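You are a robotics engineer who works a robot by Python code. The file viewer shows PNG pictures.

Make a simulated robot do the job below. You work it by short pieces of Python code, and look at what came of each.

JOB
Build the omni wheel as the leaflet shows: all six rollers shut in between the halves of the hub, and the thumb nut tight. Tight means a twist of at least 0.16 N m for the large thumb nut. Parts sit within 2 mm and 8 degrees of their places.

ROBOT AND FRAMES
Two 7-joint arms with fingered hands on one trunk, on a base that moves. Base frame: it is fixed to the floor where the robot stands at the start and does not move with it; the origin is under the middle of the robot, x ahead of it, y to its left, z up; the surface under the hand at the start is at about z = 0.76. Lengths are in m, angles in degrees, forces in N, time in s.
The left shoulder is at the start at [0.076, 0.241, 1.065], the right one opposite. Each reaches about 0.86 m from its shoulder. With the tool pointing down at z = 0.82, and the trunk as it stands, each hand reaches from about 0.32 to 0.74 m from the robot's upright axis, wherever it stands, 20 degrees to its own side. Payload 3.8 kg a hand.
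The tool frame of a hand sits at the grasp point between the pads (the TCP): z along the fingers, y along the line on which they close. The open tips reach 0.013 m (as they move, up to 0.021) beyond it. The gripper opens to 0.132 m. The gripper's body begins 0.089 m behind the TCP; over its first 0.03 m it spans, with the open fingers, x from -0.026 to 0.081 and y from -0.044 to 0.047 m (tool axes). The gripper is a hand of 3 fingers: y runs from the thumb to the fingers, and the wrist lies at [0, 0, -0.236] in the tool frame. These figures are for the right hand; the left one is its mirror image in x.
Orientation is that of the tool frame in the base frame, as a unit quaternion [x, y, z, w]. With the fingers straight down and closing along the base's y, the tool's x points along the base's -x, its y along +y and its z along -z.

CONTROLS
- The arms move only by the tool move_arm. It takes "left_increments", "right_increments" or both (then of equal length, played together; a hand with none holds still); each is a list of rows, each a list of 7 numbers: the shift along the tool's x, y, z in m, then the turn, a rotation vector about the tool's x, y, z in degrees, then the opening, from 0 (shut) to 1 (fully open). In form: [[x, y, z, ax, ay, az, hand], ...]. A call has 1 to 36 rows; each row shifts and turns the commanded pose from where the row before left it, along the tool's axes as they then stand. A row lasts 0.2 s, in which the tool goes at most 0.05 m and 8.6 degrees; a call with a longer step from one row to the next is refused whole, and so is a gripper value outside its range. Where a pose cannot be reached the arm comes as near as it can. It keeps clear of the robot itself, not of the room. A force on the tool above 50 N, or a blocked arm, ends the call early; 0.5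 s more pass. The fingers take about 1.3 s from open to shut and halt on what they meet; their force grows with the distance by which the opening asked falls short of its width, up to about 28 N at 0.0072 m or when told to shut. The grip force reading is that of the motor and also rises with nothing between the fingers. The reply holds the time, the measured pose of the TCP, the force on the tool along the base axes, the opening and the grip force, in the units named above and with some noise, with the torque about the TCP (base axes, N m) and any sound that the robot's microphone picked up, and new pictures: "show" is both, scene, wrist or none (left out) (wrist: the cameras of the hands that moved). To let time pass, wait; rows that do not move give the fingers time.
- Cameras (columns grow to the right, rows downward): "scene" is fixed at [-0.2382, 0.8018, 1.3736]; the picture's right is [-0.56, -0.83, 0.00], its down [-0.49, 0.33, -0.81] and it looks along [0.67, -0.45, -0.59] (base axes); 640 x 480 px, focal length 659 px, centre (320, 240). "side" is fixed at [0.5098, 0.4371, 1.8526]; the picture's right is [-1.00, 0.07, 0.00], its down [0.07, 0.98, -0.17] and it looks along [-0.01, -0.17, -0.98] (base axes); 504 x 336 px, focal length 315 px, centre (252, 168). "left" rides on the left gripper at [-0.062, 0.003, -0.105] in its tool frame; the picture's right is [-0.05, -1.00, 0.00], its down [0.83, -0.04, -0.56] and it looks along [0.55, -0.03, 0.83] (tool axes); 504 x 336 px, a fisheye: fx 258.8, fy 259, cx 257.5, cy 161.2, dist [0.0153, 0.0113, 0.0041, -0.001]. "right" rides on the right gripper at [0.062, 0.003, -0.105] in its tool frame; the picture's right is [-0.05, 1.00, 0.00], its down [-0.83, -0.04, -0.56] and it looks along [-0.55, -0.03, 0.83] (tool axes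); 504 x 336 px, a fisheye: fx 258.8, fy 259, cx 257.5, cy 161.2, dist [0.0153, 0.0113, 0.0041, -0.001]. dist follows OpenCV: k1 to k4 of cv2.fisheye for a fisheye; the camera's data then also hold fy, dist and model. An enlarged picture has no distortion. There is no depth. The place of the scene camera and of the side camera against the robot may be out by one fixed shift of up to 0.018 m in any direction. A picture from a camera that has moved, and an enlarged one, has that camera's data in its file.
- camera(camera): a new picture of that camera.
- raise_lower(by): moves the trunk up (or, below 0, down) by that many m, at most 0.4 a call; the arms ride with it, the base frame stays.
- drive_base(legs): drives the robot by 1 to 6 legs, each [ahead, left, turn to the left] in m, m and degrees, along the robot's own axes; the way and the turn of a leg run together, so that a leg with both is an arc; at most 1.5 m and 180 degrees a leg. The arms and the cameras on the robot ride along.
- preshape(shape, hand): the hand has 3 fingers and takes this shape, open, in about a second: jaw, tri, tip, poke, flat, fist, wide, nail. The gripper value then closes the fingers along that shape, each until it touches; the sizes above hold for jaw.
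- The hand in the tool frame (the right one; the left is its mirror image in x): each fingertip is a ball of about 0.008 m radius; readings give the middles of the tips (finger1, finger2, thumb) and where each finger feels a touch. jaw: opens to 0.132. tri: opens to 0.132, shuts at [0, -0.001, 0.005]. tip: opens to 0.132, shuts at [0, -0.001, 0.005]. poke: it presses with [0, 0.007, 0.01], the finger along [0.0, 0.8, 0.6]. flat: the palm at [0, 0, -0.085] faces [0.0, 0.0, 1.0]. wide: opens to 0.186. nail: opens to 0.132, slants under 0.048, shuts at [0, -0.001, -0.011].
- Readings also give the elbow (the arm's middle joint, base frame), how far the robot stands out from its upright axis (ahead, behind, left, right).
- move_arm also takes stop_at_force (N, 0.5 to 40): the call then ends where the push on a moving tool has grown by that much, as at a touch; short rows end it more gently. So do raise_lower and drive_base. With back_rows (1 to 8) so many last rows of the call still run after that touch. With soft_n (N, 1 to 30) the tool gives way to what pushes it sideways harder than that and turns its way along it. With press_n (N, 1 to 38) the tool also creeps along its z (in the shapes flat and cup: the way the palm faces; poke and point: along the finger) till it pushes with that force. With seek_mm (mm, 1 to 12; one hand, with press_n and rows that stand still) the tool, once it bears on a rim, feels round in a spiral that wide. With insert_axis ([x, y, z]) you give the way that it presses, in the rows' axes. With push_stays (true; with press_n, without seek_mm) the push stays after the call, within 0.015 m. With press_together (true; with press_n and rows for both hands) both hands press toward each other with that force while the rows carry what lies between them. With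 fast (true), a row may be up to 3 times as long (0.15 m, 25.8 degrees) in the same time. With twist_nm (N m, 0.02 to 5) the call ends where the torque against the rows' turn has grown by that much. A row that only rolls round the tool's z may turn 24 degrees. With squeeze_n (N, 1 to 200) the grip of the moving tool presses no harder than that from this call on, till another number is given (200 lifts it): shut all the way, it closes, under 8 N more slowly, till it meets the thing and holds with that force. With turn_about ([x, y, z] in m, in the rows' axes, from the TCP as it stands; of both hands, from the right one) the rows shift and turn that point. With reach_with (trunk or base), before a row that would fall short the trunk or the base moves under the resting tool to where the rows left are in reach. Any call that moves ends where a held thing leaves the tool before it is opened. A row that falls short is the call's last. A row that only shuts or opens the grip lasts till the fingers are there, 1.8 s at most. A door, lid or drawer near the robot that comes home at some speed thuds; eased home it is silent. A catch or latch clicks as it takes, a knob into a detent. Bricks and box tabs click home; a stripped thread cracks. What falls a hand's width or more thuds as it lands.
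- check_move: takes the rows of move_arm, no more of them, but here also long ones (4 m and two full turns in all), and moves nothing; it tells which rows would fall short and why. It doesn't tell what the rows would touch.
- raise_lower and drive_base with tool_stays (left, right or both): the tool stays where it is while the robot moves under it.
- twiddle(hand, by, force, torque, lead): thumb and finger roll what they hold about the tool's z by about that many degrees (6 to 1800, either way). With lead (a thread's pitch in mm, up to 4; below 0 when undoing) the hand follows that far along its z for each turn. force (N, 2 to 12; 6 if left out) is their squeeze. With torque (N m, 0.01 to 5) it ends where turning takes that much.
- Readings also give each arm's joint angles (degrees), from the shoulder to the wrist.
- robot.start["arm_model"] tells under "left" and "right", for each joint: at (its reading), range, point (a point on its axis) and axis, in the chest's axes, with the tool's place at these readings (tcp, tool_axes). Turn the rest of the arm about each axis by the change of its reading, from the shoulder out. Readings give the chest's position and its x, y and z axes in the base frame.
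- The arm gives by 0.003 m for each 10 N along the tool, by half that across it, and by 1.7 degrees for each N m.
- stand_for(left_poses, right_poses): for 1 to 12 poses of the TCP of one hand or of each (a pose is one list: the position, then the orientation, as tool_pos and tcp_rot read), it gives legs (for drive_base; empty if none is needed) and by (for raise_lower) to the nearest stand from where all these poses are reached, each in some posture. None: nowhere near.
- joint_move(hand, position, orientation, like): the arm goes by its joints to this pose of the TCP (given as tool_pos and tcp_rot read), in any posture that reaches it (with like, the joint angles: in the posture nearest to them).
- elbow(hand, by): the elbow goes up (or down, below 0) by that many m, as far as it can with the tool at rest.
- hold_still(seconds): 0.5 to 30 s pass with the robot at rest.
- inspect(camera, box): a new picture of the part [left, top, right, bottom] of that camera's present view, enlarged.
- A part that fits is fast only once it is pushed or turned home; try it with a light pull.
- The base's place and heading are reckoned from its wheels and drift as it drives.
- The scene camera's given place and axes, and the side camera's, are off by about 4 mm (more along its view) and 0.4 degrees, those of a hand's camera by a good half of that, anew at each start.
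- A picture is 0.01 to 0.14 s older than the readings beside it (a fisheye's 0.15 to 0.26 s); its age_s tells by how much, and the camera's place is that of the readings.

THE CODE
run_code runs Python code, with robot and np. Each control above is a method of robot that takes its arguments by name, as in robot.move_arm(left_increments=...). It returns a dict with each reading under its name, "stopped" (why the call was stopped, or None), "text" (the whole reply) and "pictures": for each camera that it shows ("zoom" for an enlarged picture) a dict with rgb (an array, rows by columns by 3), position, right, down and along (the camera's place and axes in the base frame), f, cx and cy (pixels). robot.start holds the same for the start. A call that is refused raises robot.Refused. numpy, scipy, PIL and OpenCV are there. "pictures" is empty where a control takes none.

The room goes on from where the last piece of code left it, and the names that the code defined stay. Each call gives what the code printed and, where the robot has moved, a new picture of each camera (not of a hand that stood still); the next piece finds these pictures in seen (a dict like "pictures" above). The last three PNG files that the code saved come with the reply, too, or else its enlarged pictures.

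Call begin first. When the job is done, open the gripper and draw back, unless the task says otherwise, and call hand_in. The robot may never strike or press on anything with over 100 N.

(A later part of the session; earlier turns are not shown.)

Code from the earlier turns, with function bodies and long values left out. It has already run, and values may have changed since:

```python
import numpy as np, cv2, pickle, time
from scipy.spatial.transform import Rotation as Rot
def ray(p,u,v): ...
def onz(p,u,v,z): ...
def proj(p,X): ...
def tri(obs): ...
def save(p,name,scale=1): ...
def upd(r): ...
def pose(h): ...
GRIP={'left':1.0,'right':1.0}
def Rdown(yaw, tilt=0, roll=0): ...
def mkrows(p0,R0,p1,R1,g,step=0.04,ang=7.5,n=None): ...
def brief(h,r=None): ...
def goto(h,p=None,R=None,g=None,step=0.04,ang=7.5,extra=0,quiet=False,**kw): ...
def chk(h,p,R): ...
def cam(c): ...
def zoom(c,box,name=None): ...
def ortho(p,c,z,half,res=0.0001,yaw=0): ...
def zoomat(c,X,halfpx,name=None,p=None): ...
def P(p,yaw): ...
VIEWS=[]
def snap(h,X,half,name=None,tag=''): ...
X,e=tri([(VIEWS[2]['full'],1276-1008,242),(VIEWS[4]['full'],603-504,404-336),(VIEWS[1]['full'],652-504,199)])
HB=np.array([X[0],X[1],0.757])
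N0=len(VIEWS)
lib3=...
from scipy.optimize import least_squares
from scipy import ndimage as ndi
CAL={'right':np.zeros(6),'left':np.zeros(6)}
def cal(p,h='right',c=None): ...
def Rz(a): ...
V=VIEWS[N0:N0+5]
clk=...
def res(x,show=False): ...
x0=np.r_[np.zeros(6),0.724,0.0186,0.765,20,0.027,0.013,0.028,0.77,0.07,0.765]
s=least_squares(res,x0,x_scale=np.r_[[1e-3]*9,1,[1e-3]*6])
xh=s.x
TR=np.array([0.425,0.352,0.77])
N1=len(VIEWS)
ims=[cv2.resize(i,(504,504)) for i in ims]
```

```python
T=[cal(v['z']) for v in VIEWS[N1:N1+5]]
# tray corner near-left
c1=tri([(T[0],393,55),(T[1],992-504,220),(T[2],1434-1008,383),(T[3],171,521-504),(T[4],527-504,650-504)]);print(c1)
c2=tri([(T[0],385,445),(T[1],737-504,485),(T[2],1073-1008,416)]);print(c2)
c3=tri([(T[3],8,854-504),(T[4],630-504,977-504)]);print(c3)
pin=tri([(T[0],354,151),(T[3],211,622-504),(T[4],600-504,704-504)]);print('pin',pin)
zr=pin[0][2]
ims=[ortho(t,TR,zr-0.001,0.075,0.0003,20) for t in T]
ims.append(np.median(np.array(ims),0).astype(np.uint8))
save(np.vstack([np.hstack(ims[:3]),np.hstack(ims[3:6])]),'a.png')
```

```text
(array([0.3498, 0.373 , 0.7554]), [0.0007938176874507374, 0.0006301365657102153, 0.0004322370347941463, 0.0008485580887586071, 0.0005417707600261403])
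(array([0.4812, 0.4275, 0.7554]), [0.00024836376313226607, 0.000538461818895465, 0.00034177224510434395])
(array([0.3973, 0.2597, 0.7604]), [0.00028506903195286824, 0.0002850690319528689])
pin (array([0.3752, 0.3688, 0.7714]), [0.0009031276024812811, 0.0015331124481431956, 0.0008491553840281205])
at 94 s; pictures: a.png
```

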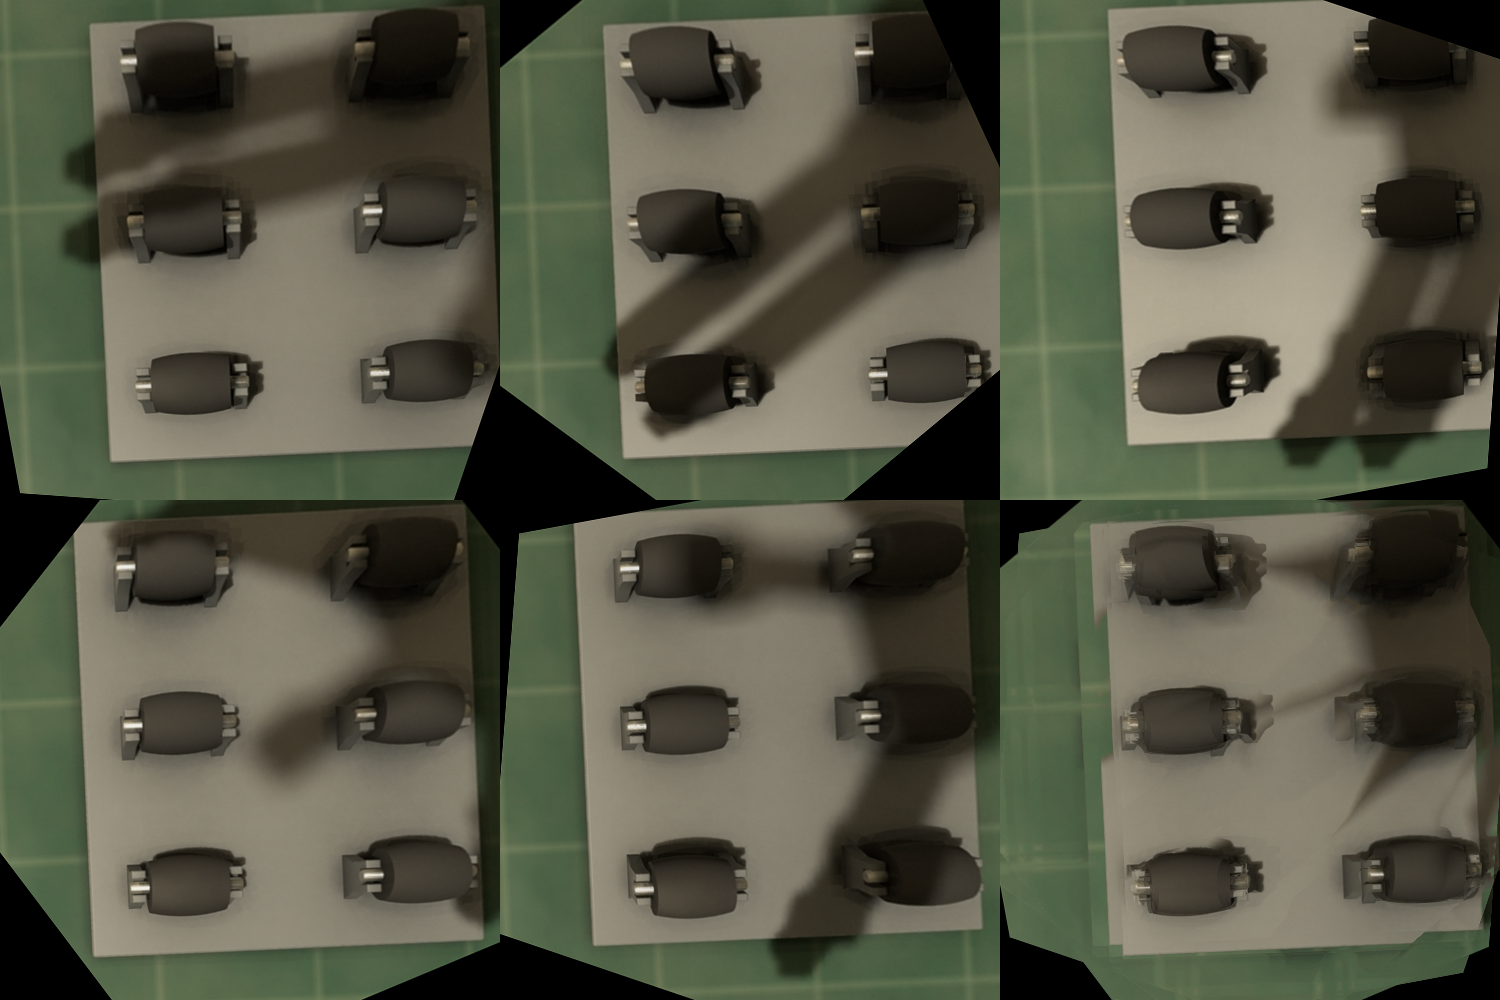

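```python
goto('right',[0.41,0.35,0.93],Rdown(-35.3),quiet=True)
print(chk('right',[0.40,0.35,0.93],Rdown(-35.3,29.6)))
goto('right',[0.40,0.35,0.93],Rdown(-35.3,29.6),extra=2)
def planeview(p,C,ex,ey,half,res):
    n=int(round(2*half/res)); jj,ii=np.meshgrid(np.arange(n),np.arange(n))
    X=C+((jj-(n-1)/2)*res)[...,None]*ex+((ii-(n-1)/2)*res)[...,None]*ey
    uv=proj(p,X.reshape(-1,3)).reshape(n,n,2).astype(np.float32)
    return cv2.remap(p['rgb'],uv[...,0],uv[...,1],cv2.INTER_CUBIC)
ims=[];FV=[]
for sh,g in (('jaw',0.115),('tip',0.115),('nail',0.115)):
    upd(robot.preshape(shape=sh,hand='right'))
    r=upd(robot.move_arm(right_increments=[[0,0,0,0,0,0,g]]*3)); GRIP['right']=g
    print(sh,r['right_width'],r['right_fingertips'])
    p,R=pose('right'); M=R.as_matrix()
    z=zoomat('scene',p-0.025*M[:,2]+[0,0,0.003],53)
    im=planeview(z,p-0.025*M[:,2],-M[:,1],M[:,2],0.05,0.0002); ims.append(im)
    FV.append((sh,g,r['right_fingertips'],p,R,zoom('right',[190,80,330,220]),z))
save(np.hstack(ims),'a.png')
```

```text
every row is in reach
right fingertips at the last pose, as now bent (base frame): [[0.434, 0.418, 0.932], [0.451, 0.405, 0.92], [0.357, 0.289, 0.927]]
right pos [0.4021 0.3495 0.9319] yaw -35.3 z [-0.4064  0.2839 -0.8685] F [-0.3, -0.2, -0.3] M [0.02, 0.02, 0.0] w 0.1319 gf 0.1 stop None
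jaw 0.0142 [[0.0118, 0.0148, 0.0051], [-0.0118, 0.0143, 0.0052], [0.0001, -0.0169, 0.0041]]
tip 0.0143 [[0.0124, 0.015, 0.0059], [-0.0119, 0.0151, 0.0048], [0.0, -0.0175, 0.0039]]
nail 0.0152 [[0.0119, 0.0145, -0.0112], [-0.0119, 0.015, -0.0108], [0.0006, -0.0168, -0.0116]]
at 109 s; pictures: scene, right, side, a.png
```

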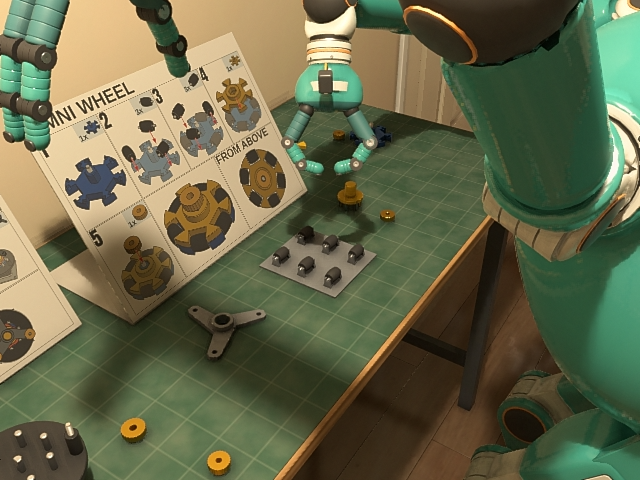

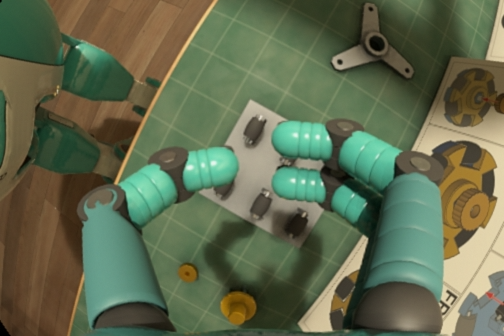

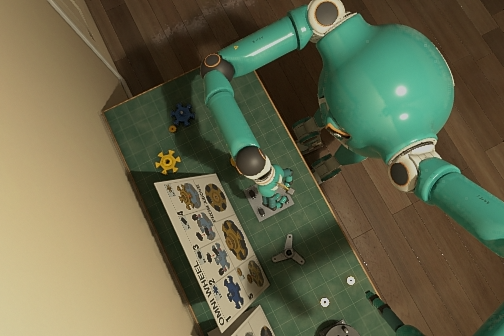

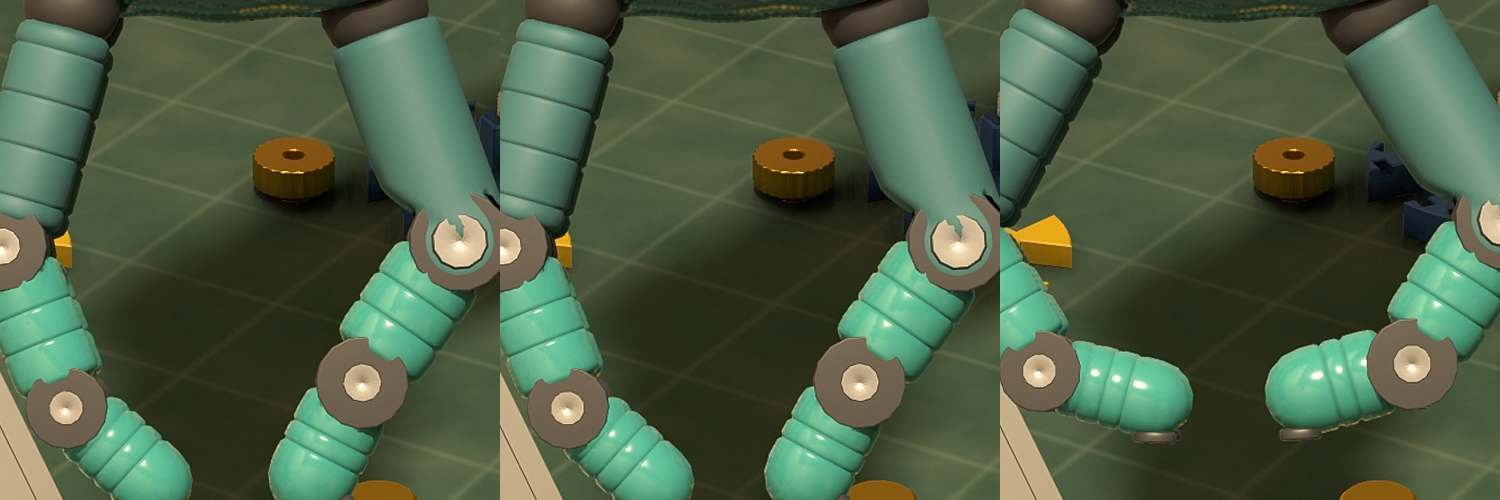

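```python
lib4=r'''
def sphere_outline(p,C,r,n=60):
    o=np.array(p['position']); d=C-o; L=np.linalg.norm(d); d/=L
    a=np.cross(d,[0.3,0.5,0.8]); a/=np.linalg.norm(a); b=np.cross(d,a)
    rr=r*np.sqrt(1-(r/L)**2); c=C-d*r*r/L
    t=np.linspace(0,2*np.pi,n)
    return c+rr*(np.cos(t)[:,None]*a+np.sin(t)[:,None]*b)
def draw(p,polys,scale=2,col=(255,0,0),im=None,dots=False):
    if im is None: im=cv2.resize(p['rgb'],None,fx=scale,fy=scale,interpolation=cv2.INTER_CUBIC)
    for P_ in polys:
        uv=(proj(p,np.array(P_))+0.5)*scale-0.5
        if dots:
            for u in uv: cv2.circle(im,(int(round(u[0]*16)),int(round(u[1]*16))),16,col,-1,cv2.LINE_AA,4)
        else: cv2.polylines(im,[np.round(uv*16).astype(np.int32)],False,col,1,cv2.LINE_AA,4)
    return im
def bright(im,gam=0.6): return (255*(im/255.)**gam).astype(np.uint8)
'''
open('lib4.py','w').write(lib4); exec(lib4)
ims=[]
for sh,g,tips,p,R,z,sz in FV[::2]:
    zc=cal(z)
    im=draw(zc,[sphere_outline(zc,p+R.apply(t),0.008) for t in tips],1.5,dots=True)
    im=draw(z,[sphere_outline(z,p+R.apply(t),0.008) for t in tips],1.5,(0,0,255),im,dots=True)
    ims.append(im)
save(np.hstack(ims),'a.png')
ims=[]
for sh,g,tips,p,R,z,sz in FV[::2]:
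    M=R.as_matrix(); ims.append(planeview(sz,p+0.0*M[:,2],-M[:,1],M[:,2],0.05,0.00015))
save(np.hstack(ims),'b.png')
```

```text
at 109 s; pictures: a.png, b.png
```

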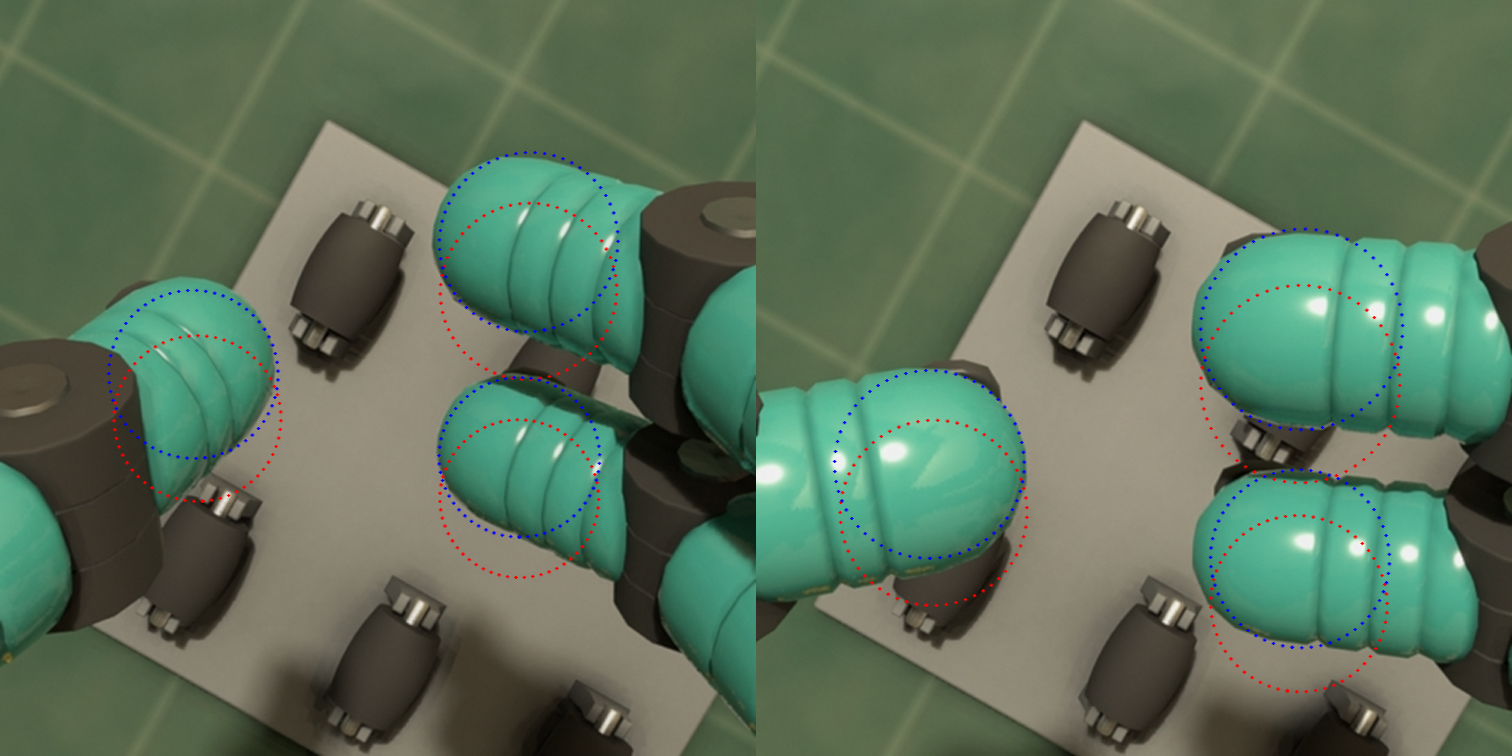

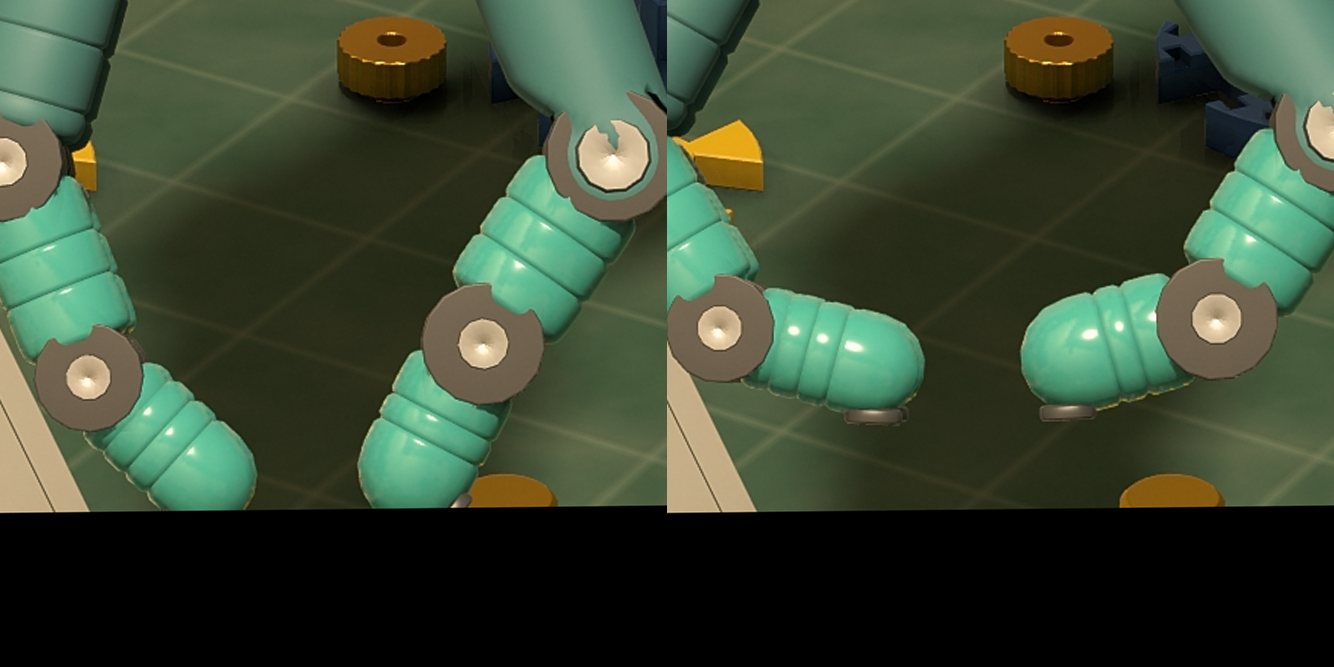

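```python
upd(robot.preshape(shape='jaw',hand='right')); GRIP['right']=1.0
goto('right',[0.45,0.28,0.95],Rdown(0),quiet=True)
N2=len(VIEWS)
for p_,R_ in (([0.58,0.05,0.93],Rdown(20)),([0.58,0.05,0.83],Rdown(20,25)),([0.60,0.0,0.83],Rdown(20,-20)),([0.56,0.0,0.84],Rdown(20,0,20)),([0.58,0.03,0.84],Rdown(20,0,-20)),([0.58,0.02,0.81],Rdown(-60,20,0)),([0.56,0.02,0.88],Rdown(-110,0,0)),([0.55,0.04,0.80],Rdown(-20,0,0)),([0.58,0.02,0.82],Rdown(100,20,0))):
    t=chk('right',p_,R_)
    if 'every row' not in t: print(t); continue
    r=goto('right',p_,R_,extra=2)
    v=snap('right',np.r_[p_[:2],0.755],100,None,'grid')
pickle.dump(VIEWS,open('views.pkl','wb'))
ims=[v['full']['rgb'] for v in VIEWS[N2:]]
while len(ims)<9: ims.append(ims[0]*0)
save(np.vstack([np.hstack(ims[i:i+3]) for i in (0,3,6)]),'a.png')
```

```text
right pos [0.58   0.0494 0.9301] yaw 20.4 z [ 0.0059  0.0011 -1.    ] F [-1.0, 0.6, -1.1] M [0.01, 0.01, 0.01] w 0.132 gf 0.1 stop None
right pos [0.5771 0.0535 0.8308] yaw 20.1 z [-0.4003 -0.1461 -0.9047] F [-0.2, -0.7, 0.3] M [-0.01, -0.02, 0.0] w 0.132 gf 0.0 stop None
right pos [ 0.6016 -0.0002  0.83  ] yaw 20.0 z [ 0.3218  0.1147 -0.9398] F [0.4, 0.4, -0.1] M [-0.02, 0.01, 0.01] w 0.132 gf 0.0 stop None
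right pos [ 0.5615 -0.0005  0.838 ] yaw 20.0 z [ 0.1183 -0.3192 -0.9403] F [-1.0, -0.9, -0.1] M [-0.02, 0.0, 0.01] w 0.132 gf 0.0 stop None
right pos [0.5791 0.0289 0.8409] yaw 19.8 z [-0.1157  0.3199 -0.9404] F [0.1, 0.2, 0.0] M [0.02, 0.0, -0.02] w 0.132 gf 0.1 stop None
right pos [0.5801 0.019  0.8105] yaw -59.9 z [-0.1753  0.2988 -0.9381] F [-0.4, 0.3, 0.5] M [-0.01, 0.01, 0.05] w 0.132 gf 0.0 stop None
right pos [0.5592 0.0204 0.8803] yaw -110.0 z [ 0.  0. -1.] F [0.1, -0.5, -0.1] M [0.0, 0.01, 0.0] w 0.132 gf 0.0 stop None
right pos [0.55   0.041  0.7972] yaw -20.3 z [-0.0007 -0.0039 -1.    ] F [-0.1, -0.3, 0.0] M [-0.01, 0.01, -0.03] w 0.132 gf 0.0 stop None
right pos [0.5815 0.0205 0.8227] yaw 100.2 z [ 0.0648 -0.3368 -0.9393] F [-0.3, 0.0, -0.4] M [-0.03, -0.02, -0.02] w 0.132 gf 0.0 stop None
at 136 s; pictures: scene, right, side, a.png
```

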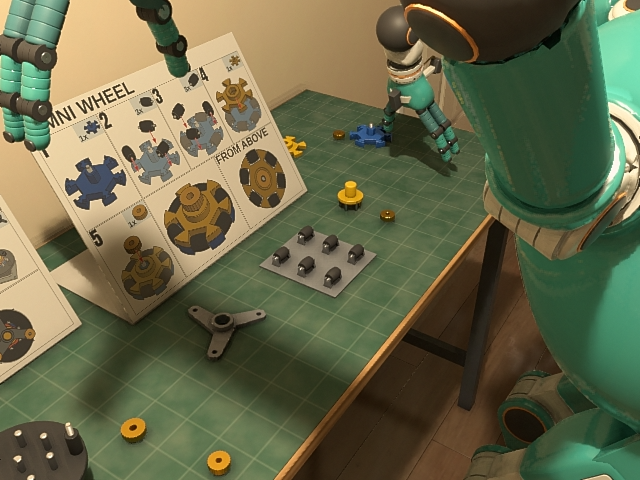

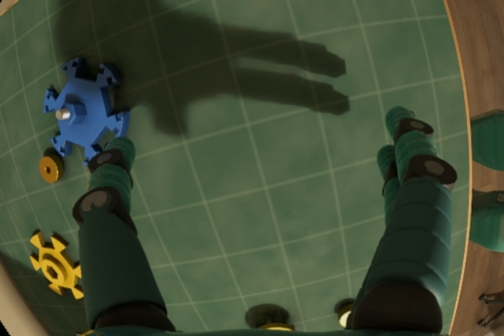

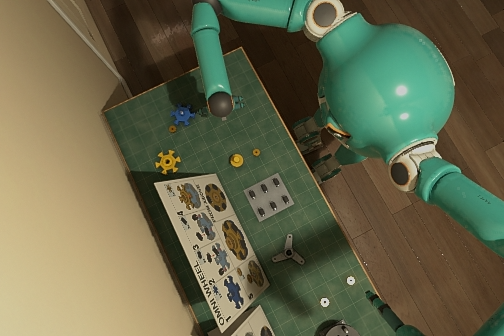

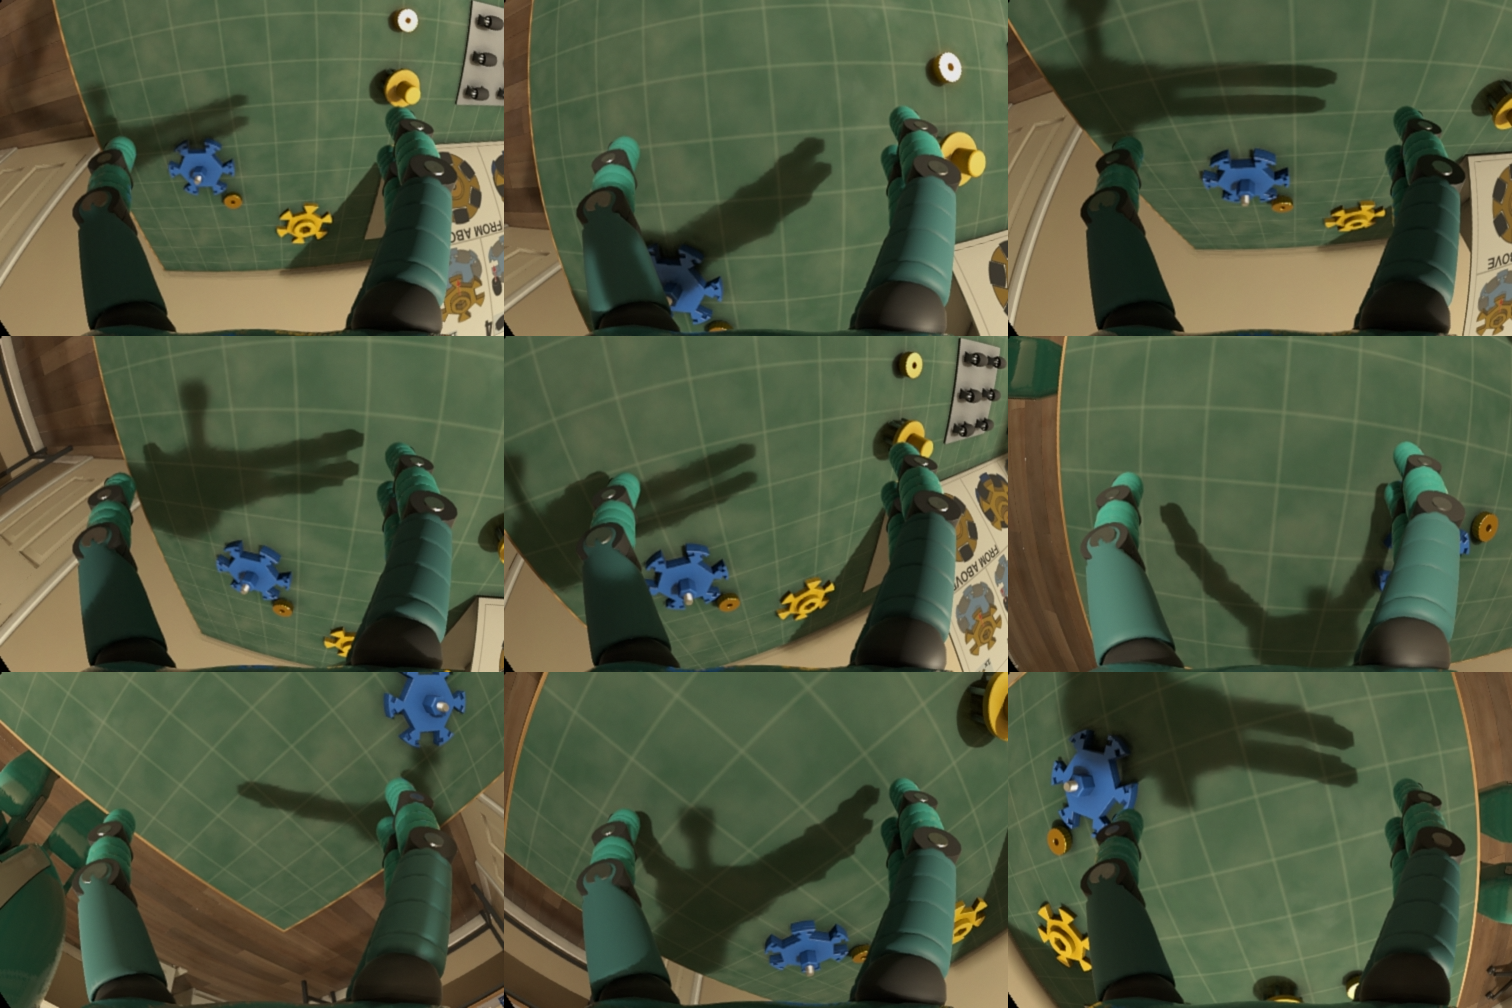

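```python
CAL['right']=np.zeros(6)
ims=[bright(ortho(v['full'],[0.6,0.05],0.752,0.15,0.0006,22.4)) for v in (VIEWS[N2],VIEWS[N2+1],VIEWS[N2+6])]
save(np.hstack(ims),'a.png')
im=ims[0].astype(float)[...,0]
hp=im-ndi.gaussian_filter(im,4)
from scipy.signal import find_peaks
for ax in (0,1):
    pr=np.median(hp,axis=ax); print(ax,find_peaks(pr,height=1.5,distance=30)[0])
```

```text
0 [ 42 126 213 296 383 467]
1 [ 23 107 194 278 365]
at 136 s; pictures: a.png
```

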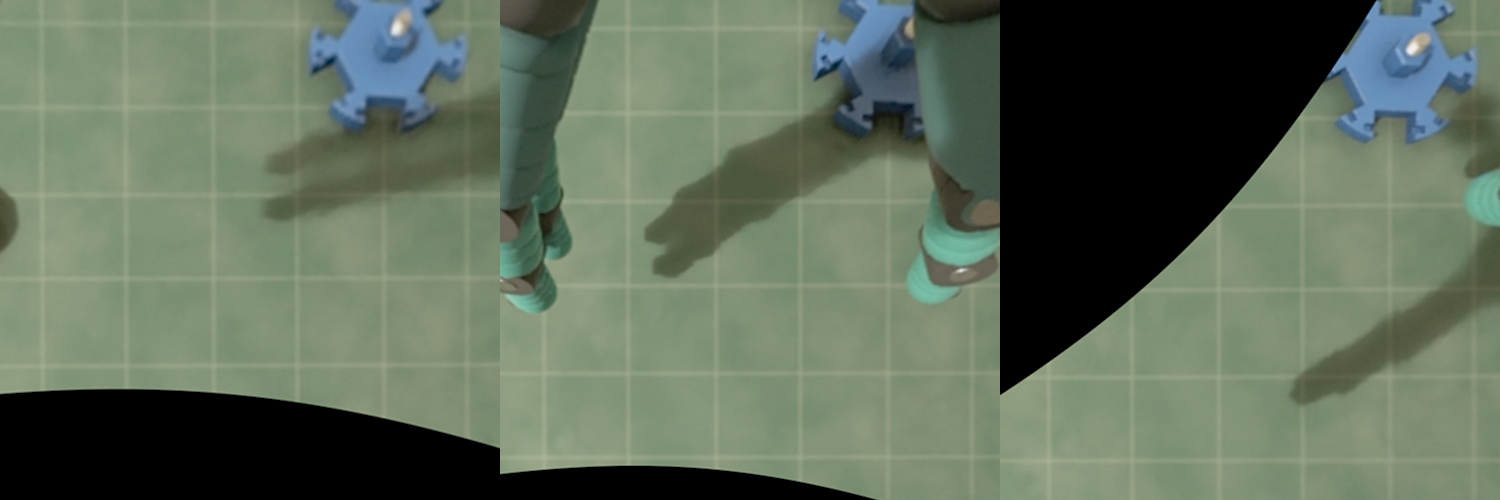

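```python
lib5=r'''
def rays(p,uv):
    uv=np.asarray(uv,float)
    if p.get('model')=='fisheye':
        K=np.array([[p['f'],0,p['cx']],[0,p['fy'],p['cy']],[0,0,1.]])
        xy=cv2.fisheye.undistortPoints(uv[None],K,np.array(p['dist'],float))[0]
    else: xy=(uv-[p['cx'],p['cy']])/p['f']
    return np.c_[xy,np.ones(len(xy))]
def camM(p): return np.stack([p['right'],p['down'],p['along']],1)
def samp(im,uv): return ndi.map_coordinates(im,[uv[...,1],uv[...,0]],order=1,mode='nearest')
def gridobs(p,G,win=0.008,rad=0.16,C=None):
    # G=[a0,l0,yaw,pitch,z]; returns camera rays, axis, index
    a0,l0,ya,s,zt=G; R=Rz(ya); rgb=p['rgb'].astype(float); H,W=rgb.shape[:2]
    L=np.log(rgb[...,0]+8)
    if C is None: C=onz(p,W/2,H*0.35,zt)
    c=R.T@C; out=[]
    for ax in (0,1):
        o=(a0,l0)[ax]; oo=(a0,l0)[1-ax]
        for i in range(int((c[ax]-rad-o)//s),int((c[ax]+rad-o)//s)+2):
            for j in range(int((c[1-ax]-rad-oo)//s),int((c[1-ax]+rad-oo)//s)+1):
              for fr in (0.3,0.7):
                t=np.arange(-win-0.003,win+0.00301,0.0002); w=np.linspace(-0.008,0.008,13)
                Q=np.zeros((len(t),len(w),3)); Q[...,ax]=o+i*s+t[:,None]; Q[...,1-ax]=oo+(j+fr)*s+w[None]; Q[...,2]=zt
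                X=Q.reshape(-1,3)@R.T
                if np.linalg.norm(X.mean(0)-p['position'])>0.33 and p['f']<300: continue
                if ((X-p['position'])@p['along']).min()<0.03: continue
                uv=proj(p,X)
                if uv.min()<3 or uv[:,0].max()>W-3 or uv[:,1].max()>H-3: continue
                r_,g_,b_=[samp(rgb[...,k],uv) for k in range(3)]
                if np.mean((g_>r_*1.03)&(g_>b_*1.08)&(r_>0.55*g_)&(r_>0.85*b_)&(g_>45))<0.99: continue
                pr=samp(L,uv).reshape(len(t),-1).mean(1)
                d=ndi.gaussian_filter1d(pr,2.5,mode='nearest'); rid=d[15:-15]-np.maximum(d[:-30],d[30:]); k=np.argmax(rid)
                if rid[k]<0.05: continue
                rr=-ndi.gaussian_filter1d(pr,4,order=2,mode='nearest')[15:-15]; k=max(k-4,0)+np.argmax(rr[max(k-4,0):k+5])
                if k<1 or k>len(rr)-2: continue
                dk=0.5*(rr[k-1]-rr[k+1])/(rr[k-1]-2*rr[k]+rr[k+1]-1e-12)
                q=np.zeros(3); q[ax]=o+i*s+t[15+k]+np.clip(dk,-1,1)*0.0002; q[1-ax]=oo+(j+fr)*s; q[2]=zt
                out.append([*rays(p,proj(p,R@q))[0],ax,i])
    return np.array(out)
def gridres(p,ob,G):
    a0,l0,ya,s,zt=G; d=ob[:,:3]@camM(p).T; o=np.array(p['position']); X=o+d*((zt-o[2])/d[:,2])[:,None]
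    q=X@Rz(ya); ax=ob[:,3].astype(int)
    return q[np.arange(len(q)),ax]-(np.where(ax==0,a0,l0)+ob[:,4]*s)
'''
open('lib5.py','w').write(lib5); exec(lib5)
c=Rz(22.4).T@[0.6,0.05,0]
G=np.array([c[0]+(249.5-285)*0.0006,c[1]+(249.5-216)*0.0006,22.4,0.0503,0.757])
use=list(range(len(VIEWS)))
for it,win in enumerate((0.010,0.006)):
    OB=[gridobs(cal(VIEWS[i]['full']),G,win) for i in use]
    def res(x): return np.r_[np.concatenate([gridres(cal(VIEWS[i]['full'],c=x[:6]),ob,x[6:]) for i,ob in zip(use,OB) if len(ob)])*1000,x[:3]/0.003,x[3:6]/0.005]
    s=least_squares(res,np.r_[CAL['right'],G],loss='soft_l1',f_scale=0.5,x_scale=np.r_[[1e-3]*8,0.1,1e-4,1e-3])
    CAL['right']=s.x[:6]; G=s.x[6:]; print(s.x, np.median(np.abs(s.fun)))
for i,ob in zip(use,OB):
    if len(ob)<5: print(i,'few'); continue
    e=gridres(cal(VIEWS[i]['full']),ob,G)*1000
    print(i,VIEWS[i]['tag'],len(ob),[np.round((np.median(e[ob[:,3]==a]),np.std(e[ob[:,3]==a])),2) for a in (0,1)])
```

```text
[ 0.0008 -0.0001 -0.0024  0.0009 -0.0011 -0.004   0.5501 -0.1637 22.668   0.05    0.7606] 0.5947956155954657
[ 0.0008 -0.0001 -0.0024  0.0011 -0.0014 -0.0038  0.5501 -0.1637 22.6649  0.05    0.7605] 0.5760808557924157
0 blue 77 [array([-0.39,  0.59]), array([-0.48,  0.52])]
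1 blue 65 [array([-0.97,  0.61]), array([0.36, 0.56])]
2 blue 80 [array([-0.36,  0.56]), array([-0.15,  0.58])]
3 blue 106 [array([-0.16,  0.54]), array([0.04, 0.54])]
4 blue 78 [array([0.63, 0.76]), array([0.01, 0.72])]
5 blue 87 [array([0.68, 0.62]), array([-0.37,  0.58])]
6 blue2 85 [array([0.19, 0.71]), array([-0.46,  0.85])]
7 blue2 64 [array([1.16, 0.58]), array([0.5 , 0.63])]
8 blue2 51 [array([0.63, 0.58]), array([0.03, 0.6 ])]
9 blue2 80 [array([-0.23,  0.6 ]), array([-1.36,  0.54])]
10 blue2 97 [array([-1.16,  0.55]), array([-0.3 ,  0.55])]
11 tray 49 [array([0.95, 0.69]), array([-0.54,  0.67])]
12 tray 52 [array([-0.49,  0.46]), array([-0.68,  0.51])]
13 tray 57 [array([0.26, 0.69]), array([-0.25,  0.63])]
14 tray 61 [array([-0.39,  0.48]), array([1.04, 0.66])]
15 tray 54 [array([-0.83,  0.52]), array([-0.06,  0.85])]
16 grid 72 [array([1.5 , 0.51]), array([0.25, 0.57])]
17 grid 89 [array([-0.78,  0.52]), array([-0.79,  0.62])]
18 grid 60 [array([-0.13,  0.8 ]), array([-0.76,  0.57])]
19 grid 62 [array([-0.45,  0.54]), array([0.95, 0.52])]
20 grid 93 [array([0.42, 0.54]), array([-0.32,  0.53])]
21 grid 74 [array([-0.39,  0.55]), array([0.12, 0.62])]
22 grid 106 [array([0.55, 0.6 ]), array([0.29, 0.7 ])]
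23 grid 67 [array([0.61, 0.57]), array([-0.22,  0.53])]
24 grid 85 [array([-0.87,  0.58]), array([-0.29,  0.52])]
at 136 s; pictures: none, as the robot has not moved
```

```python
ZT=0.7605
# per-view refinement on the grid is left out; refit hub
def res(x,show=False):
    hx,hy,hz,ya,ri,hw,sh=x[:7]; nut=x[7:10]; out=[]
    for j,(v,k) in enumerate(zip(V,clk)):
        p=cal(v['z']); p['position']=p['position']+np.r_[x[10+2*j:12+2*j],0]; R=Rz(ya+60*k['k']); C=np.array([hx,hy,hz])
        Xs=[C+[0,0,sh],C+R@[-ri,-hw,0],C+R@[-ri,hw,0],C+R@[ri,-hw,0],C+R@[ri,hw,0]]; uv=[k['stud'],*k['n'],*k['f']]
        if 'nut' in k: Xs.append(nut); uv.append(k['nut'])
        e=proj(p,np.array(Xs))-np.array(uv); out+=list(e.ravel())
        if show: print(np.round(e.ravel(),1))
    return np.r_[out,x[10:]/0.0007*0.5]
s=least_squares(res,np.r_[xh[6:],np.zeros(10)],x_scale=np.r_[[1e-3]*3,1,[1e-3]*16]); print(s.x); res(s.x,True); xh2=s.x
T=[cal(v['z']) for v in VIEWS[N1:N1+5]]
print(tri([(T[0],393,55),(T[1],992-504,220),(T[2],1434-1008,383),(T[3],171,521-504),(T[4],527-504,650-504)]))
print(tri([(T[0],385,445),(T[1],737-504,485),(T[2],1073-1008,416)]))
pin=tri([(T[0],354,151),(T[3],211,622-504),(T[4],600-504,704-504)]);print('pin',pin)
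save(bright(ortho(cal(V[2]['z']),xh2[:2],xh2[2],0.05,0.0001,xh2[3])),'a.png')
ims=[ortho(t,[0.428,0.343],pin[0][2]-0.001,0.075,0.0003,22.5) for t in T]
ims.append(np.median(np.array(ims),0).astype(np.uint8))
save(np.vstack([np.hstack(ims[:3]),np.hstack(ims[3:6])]),'b.png')
```

```text
[ 0.7262  0.018   0.7738 19.8648  0.0259  0.0114  0.0237  0.7643  0.0709  0.7749  0.0007  0.0006  0.0005 -0.001  -0.0008 -0.0008 -0.0006  0.0005
  0.0002  0.0008]
[ 1.1  0.3  0.7 -0.8 -0.6 -0.8 -1.4  0.8 -0.   0.7 -0.1  0.6]
[ 1.1 -0.6  0.9  0.3 -1.3  0.8 -1.5  0.2  0.  -0.1  0.4 -1. ]
[-0.2  0.4  0.9 -0.  -0.8 -0.5 -0.8  0.1  0.7 -0. ]
[ 0.2  0.2  0.1 -0.  -0.7  0.1 -1.9 -0.2  1.3 -0.1  0.6  0.1]
[-0.  -0.1 -0.1 -1.1 -1.8  1.3  0.4 -0.6  1.6 -0.   0.2  0.2]
(array([0.3525, 0.3724, 0.7653]), [0.0005946988902956916, 0.0004572219590383057, 0.0006873643525718995, 0.0008968699372256465, 0.0006112863610598976])
(array([0.4782, 0.4252, 0.7649]), [0.0008487814375775707, 0.0006624714930011287, 0.0002491989056092896])
pin (array([0.3775, 0.3686, 0.781 ]), [0.0004999407210418219, 0.001564605770740657, 0.0011292004895027815])
at 136 s; pictures: a.png, b.png
```

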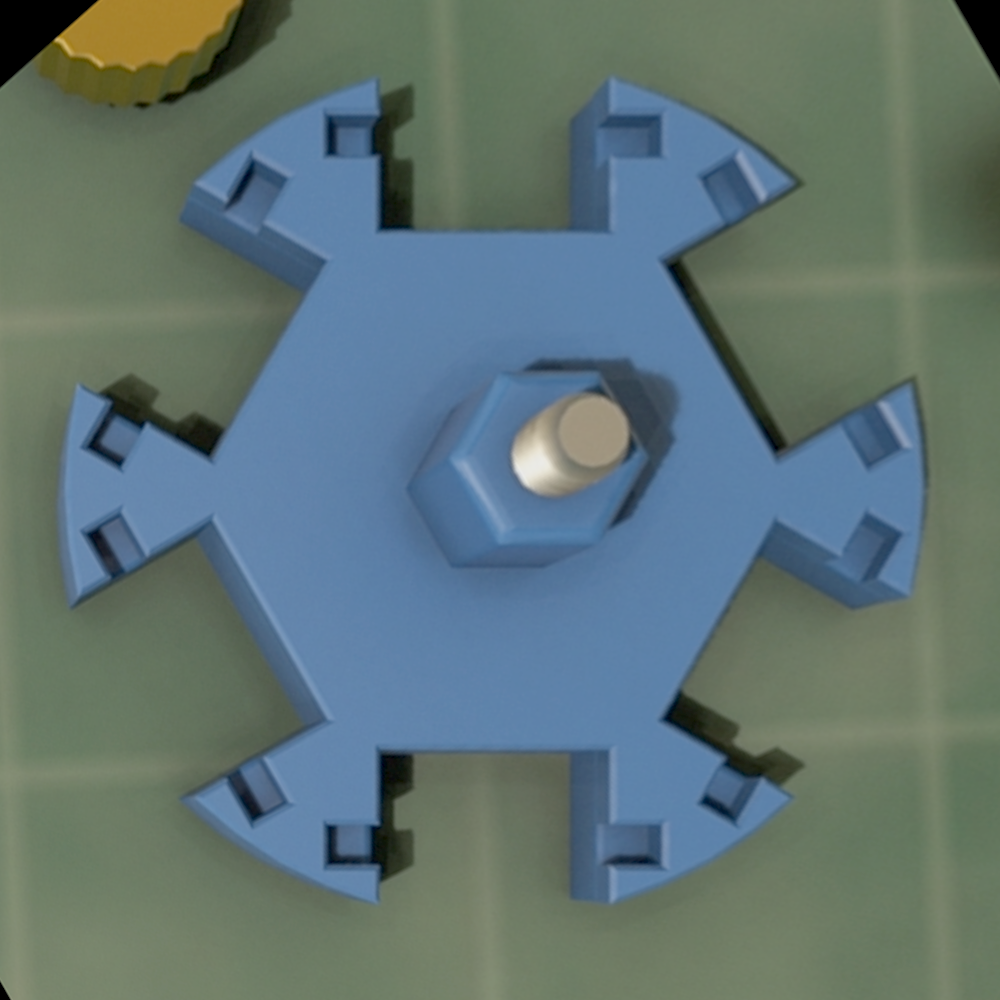

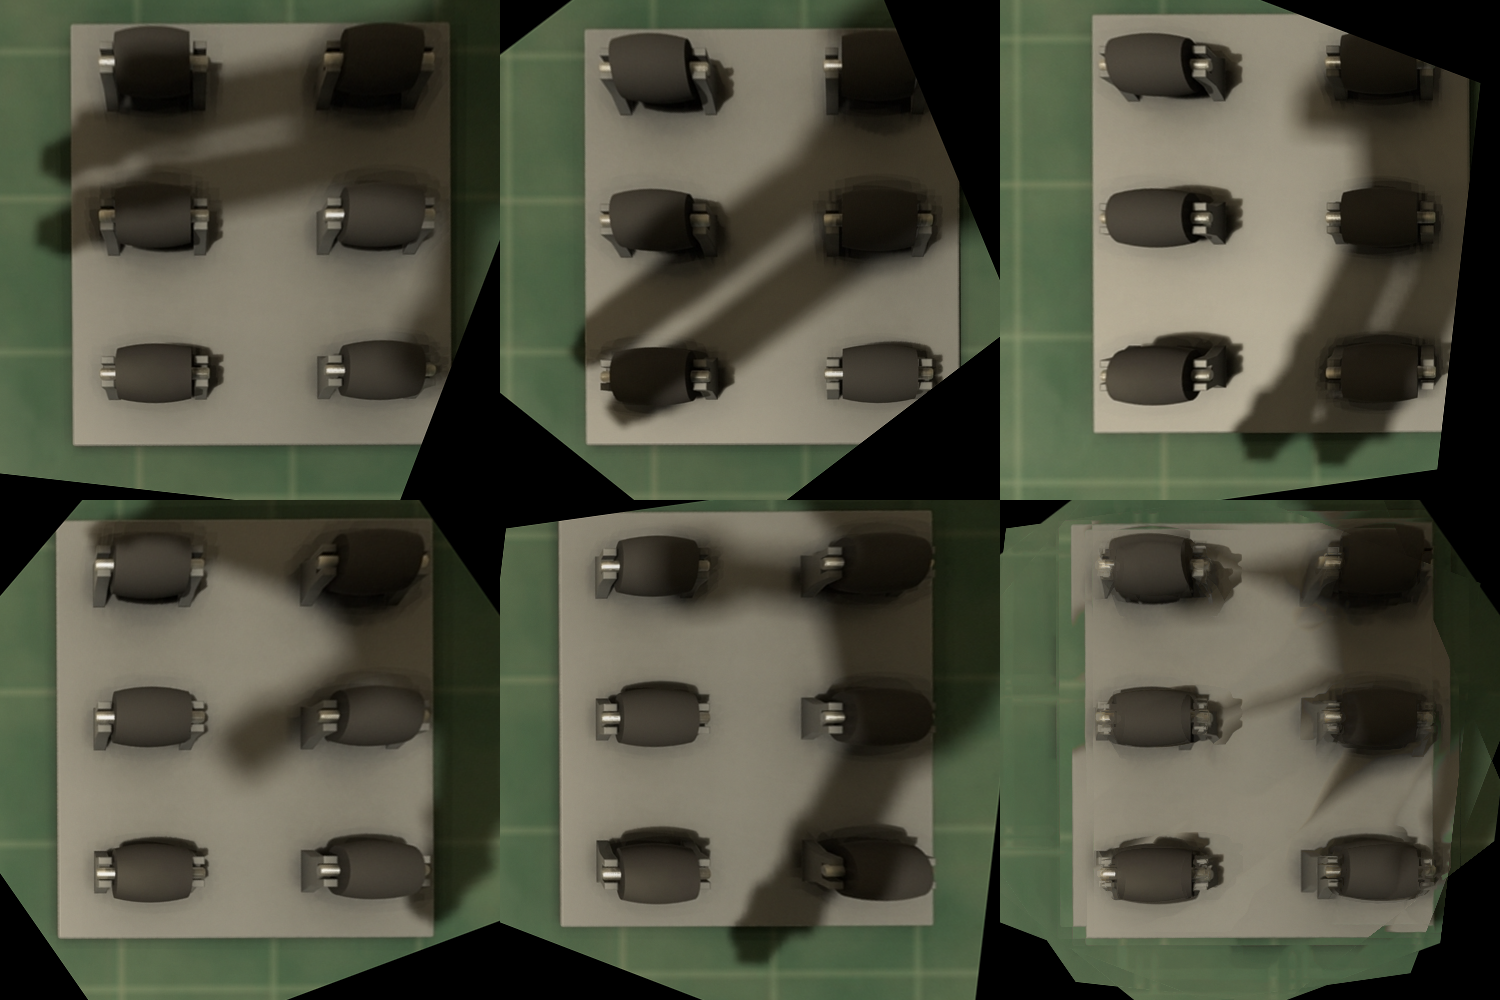

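```python
goto('right',[0.60,0.03,0.86],Rdown(20),extra=1)
def chkpath(h,wps):
    p0,R0=pose(h); rows=[]
    for p,R in wps:
        rows+=mkrows(p0,R0,p,R,GRIP[h],0.3,30); p0,R0=np.array(p,float),R
    return robot.check_move(**{h+'_increments':rows})['text']
for H_ in ([0.651,0.072],[0.60,0.03],[0.56,0.0]):
    print('hub',H_)
    for psi in (-190,-160,-130,-70,-10,50,110,140,170):
        th=np.radians(psi+90); P_=np.r_[np.array(H_)+0.0355*np.array([np.cos(th),np.sin(th)]),0.779]
        t=chkpath('right',[([*H_,0.85],Rdown((psi+20)/2)),(P_+[0,0,0.05],Rdown(psi,0,20)),(P_,Rdown(psi,0,20))])
        print('  ',psi,t.split('\nright fingertips')[0][:230].replace('\n',' | '))
```

```text
right pos [0.5987 0.0308 0.8599] yaw 20.0 z [-0.0036 -0.0027 -1.    ] F [-0.4, 0.6, -0.2] M [0.02, 0.01, -0.04] w 0.132 gf 0.0 stop None
hub [0.651, 0.072]
   -190 every row is in reach
   -160 every row is in reach
   -130 every row is in reach
   -70 every row is in reach
   -10 every row is in reach
   50 every row is in reach
   110 every row is in reach
   140 every row is in reach
   170 right hand would fall short: row 6, 7 (row 6: joint 7 at its end (1 is at the shoulder); short by 0.007 m and 11.0 degrees; another posture of the arm reaches the last pose; with reach_with the robot looks for a place from which t
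hub [0.6, 0.03]
   -190 every row is in reach
   -160 every row is in reach
   -130 every row is in reach
   -70 every row is in reach
   -10 every row is in reach
   50 every row is in reach
   110 every row is in reach
   140 every row is in reach
   170 right hand would fall short: row 6, 7 (row 6: joint 7 at its end (1 is at the shoulder); short by 0.006 m and 9.0 degrees; another posture of the arm reaches the last pose; with reach_with the robot looks for a place from which th
hub [0.56, 0.0]
   -190 every row is in reach
   -160 every row is in reach
   -130 every row is in reach
   -70 every row is in reach
   -10 every row is in reach
   50 every row is in reach
   110 right hand would fall short: row 4, 5 (row 4: joint 4 at its end (1 is at the shoulder); short by 0.017 m and 21.0 degrees; another posture of the arm reaches the last pose; with reach_with the robot looks for a place from which t
   140 right hand would fall short: row 5, 6 (row 5: joint 4 at its end (1 is at the shoulder); short by 0.011 m and 14.0 degrees; another posture of the arm reaches the last pose; with reach_with the robot looks for a place from which t
   170 right hand would fall short: row 6, 7 (row 6: joint 7 at its end (1 is at the shoulder); short by 0.006 m and 9.0 degrees; another posture of the arm reaches the last pose; with reach_with the robot looks for a place from which th
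at 139 s; pictures: scene, right, side
```

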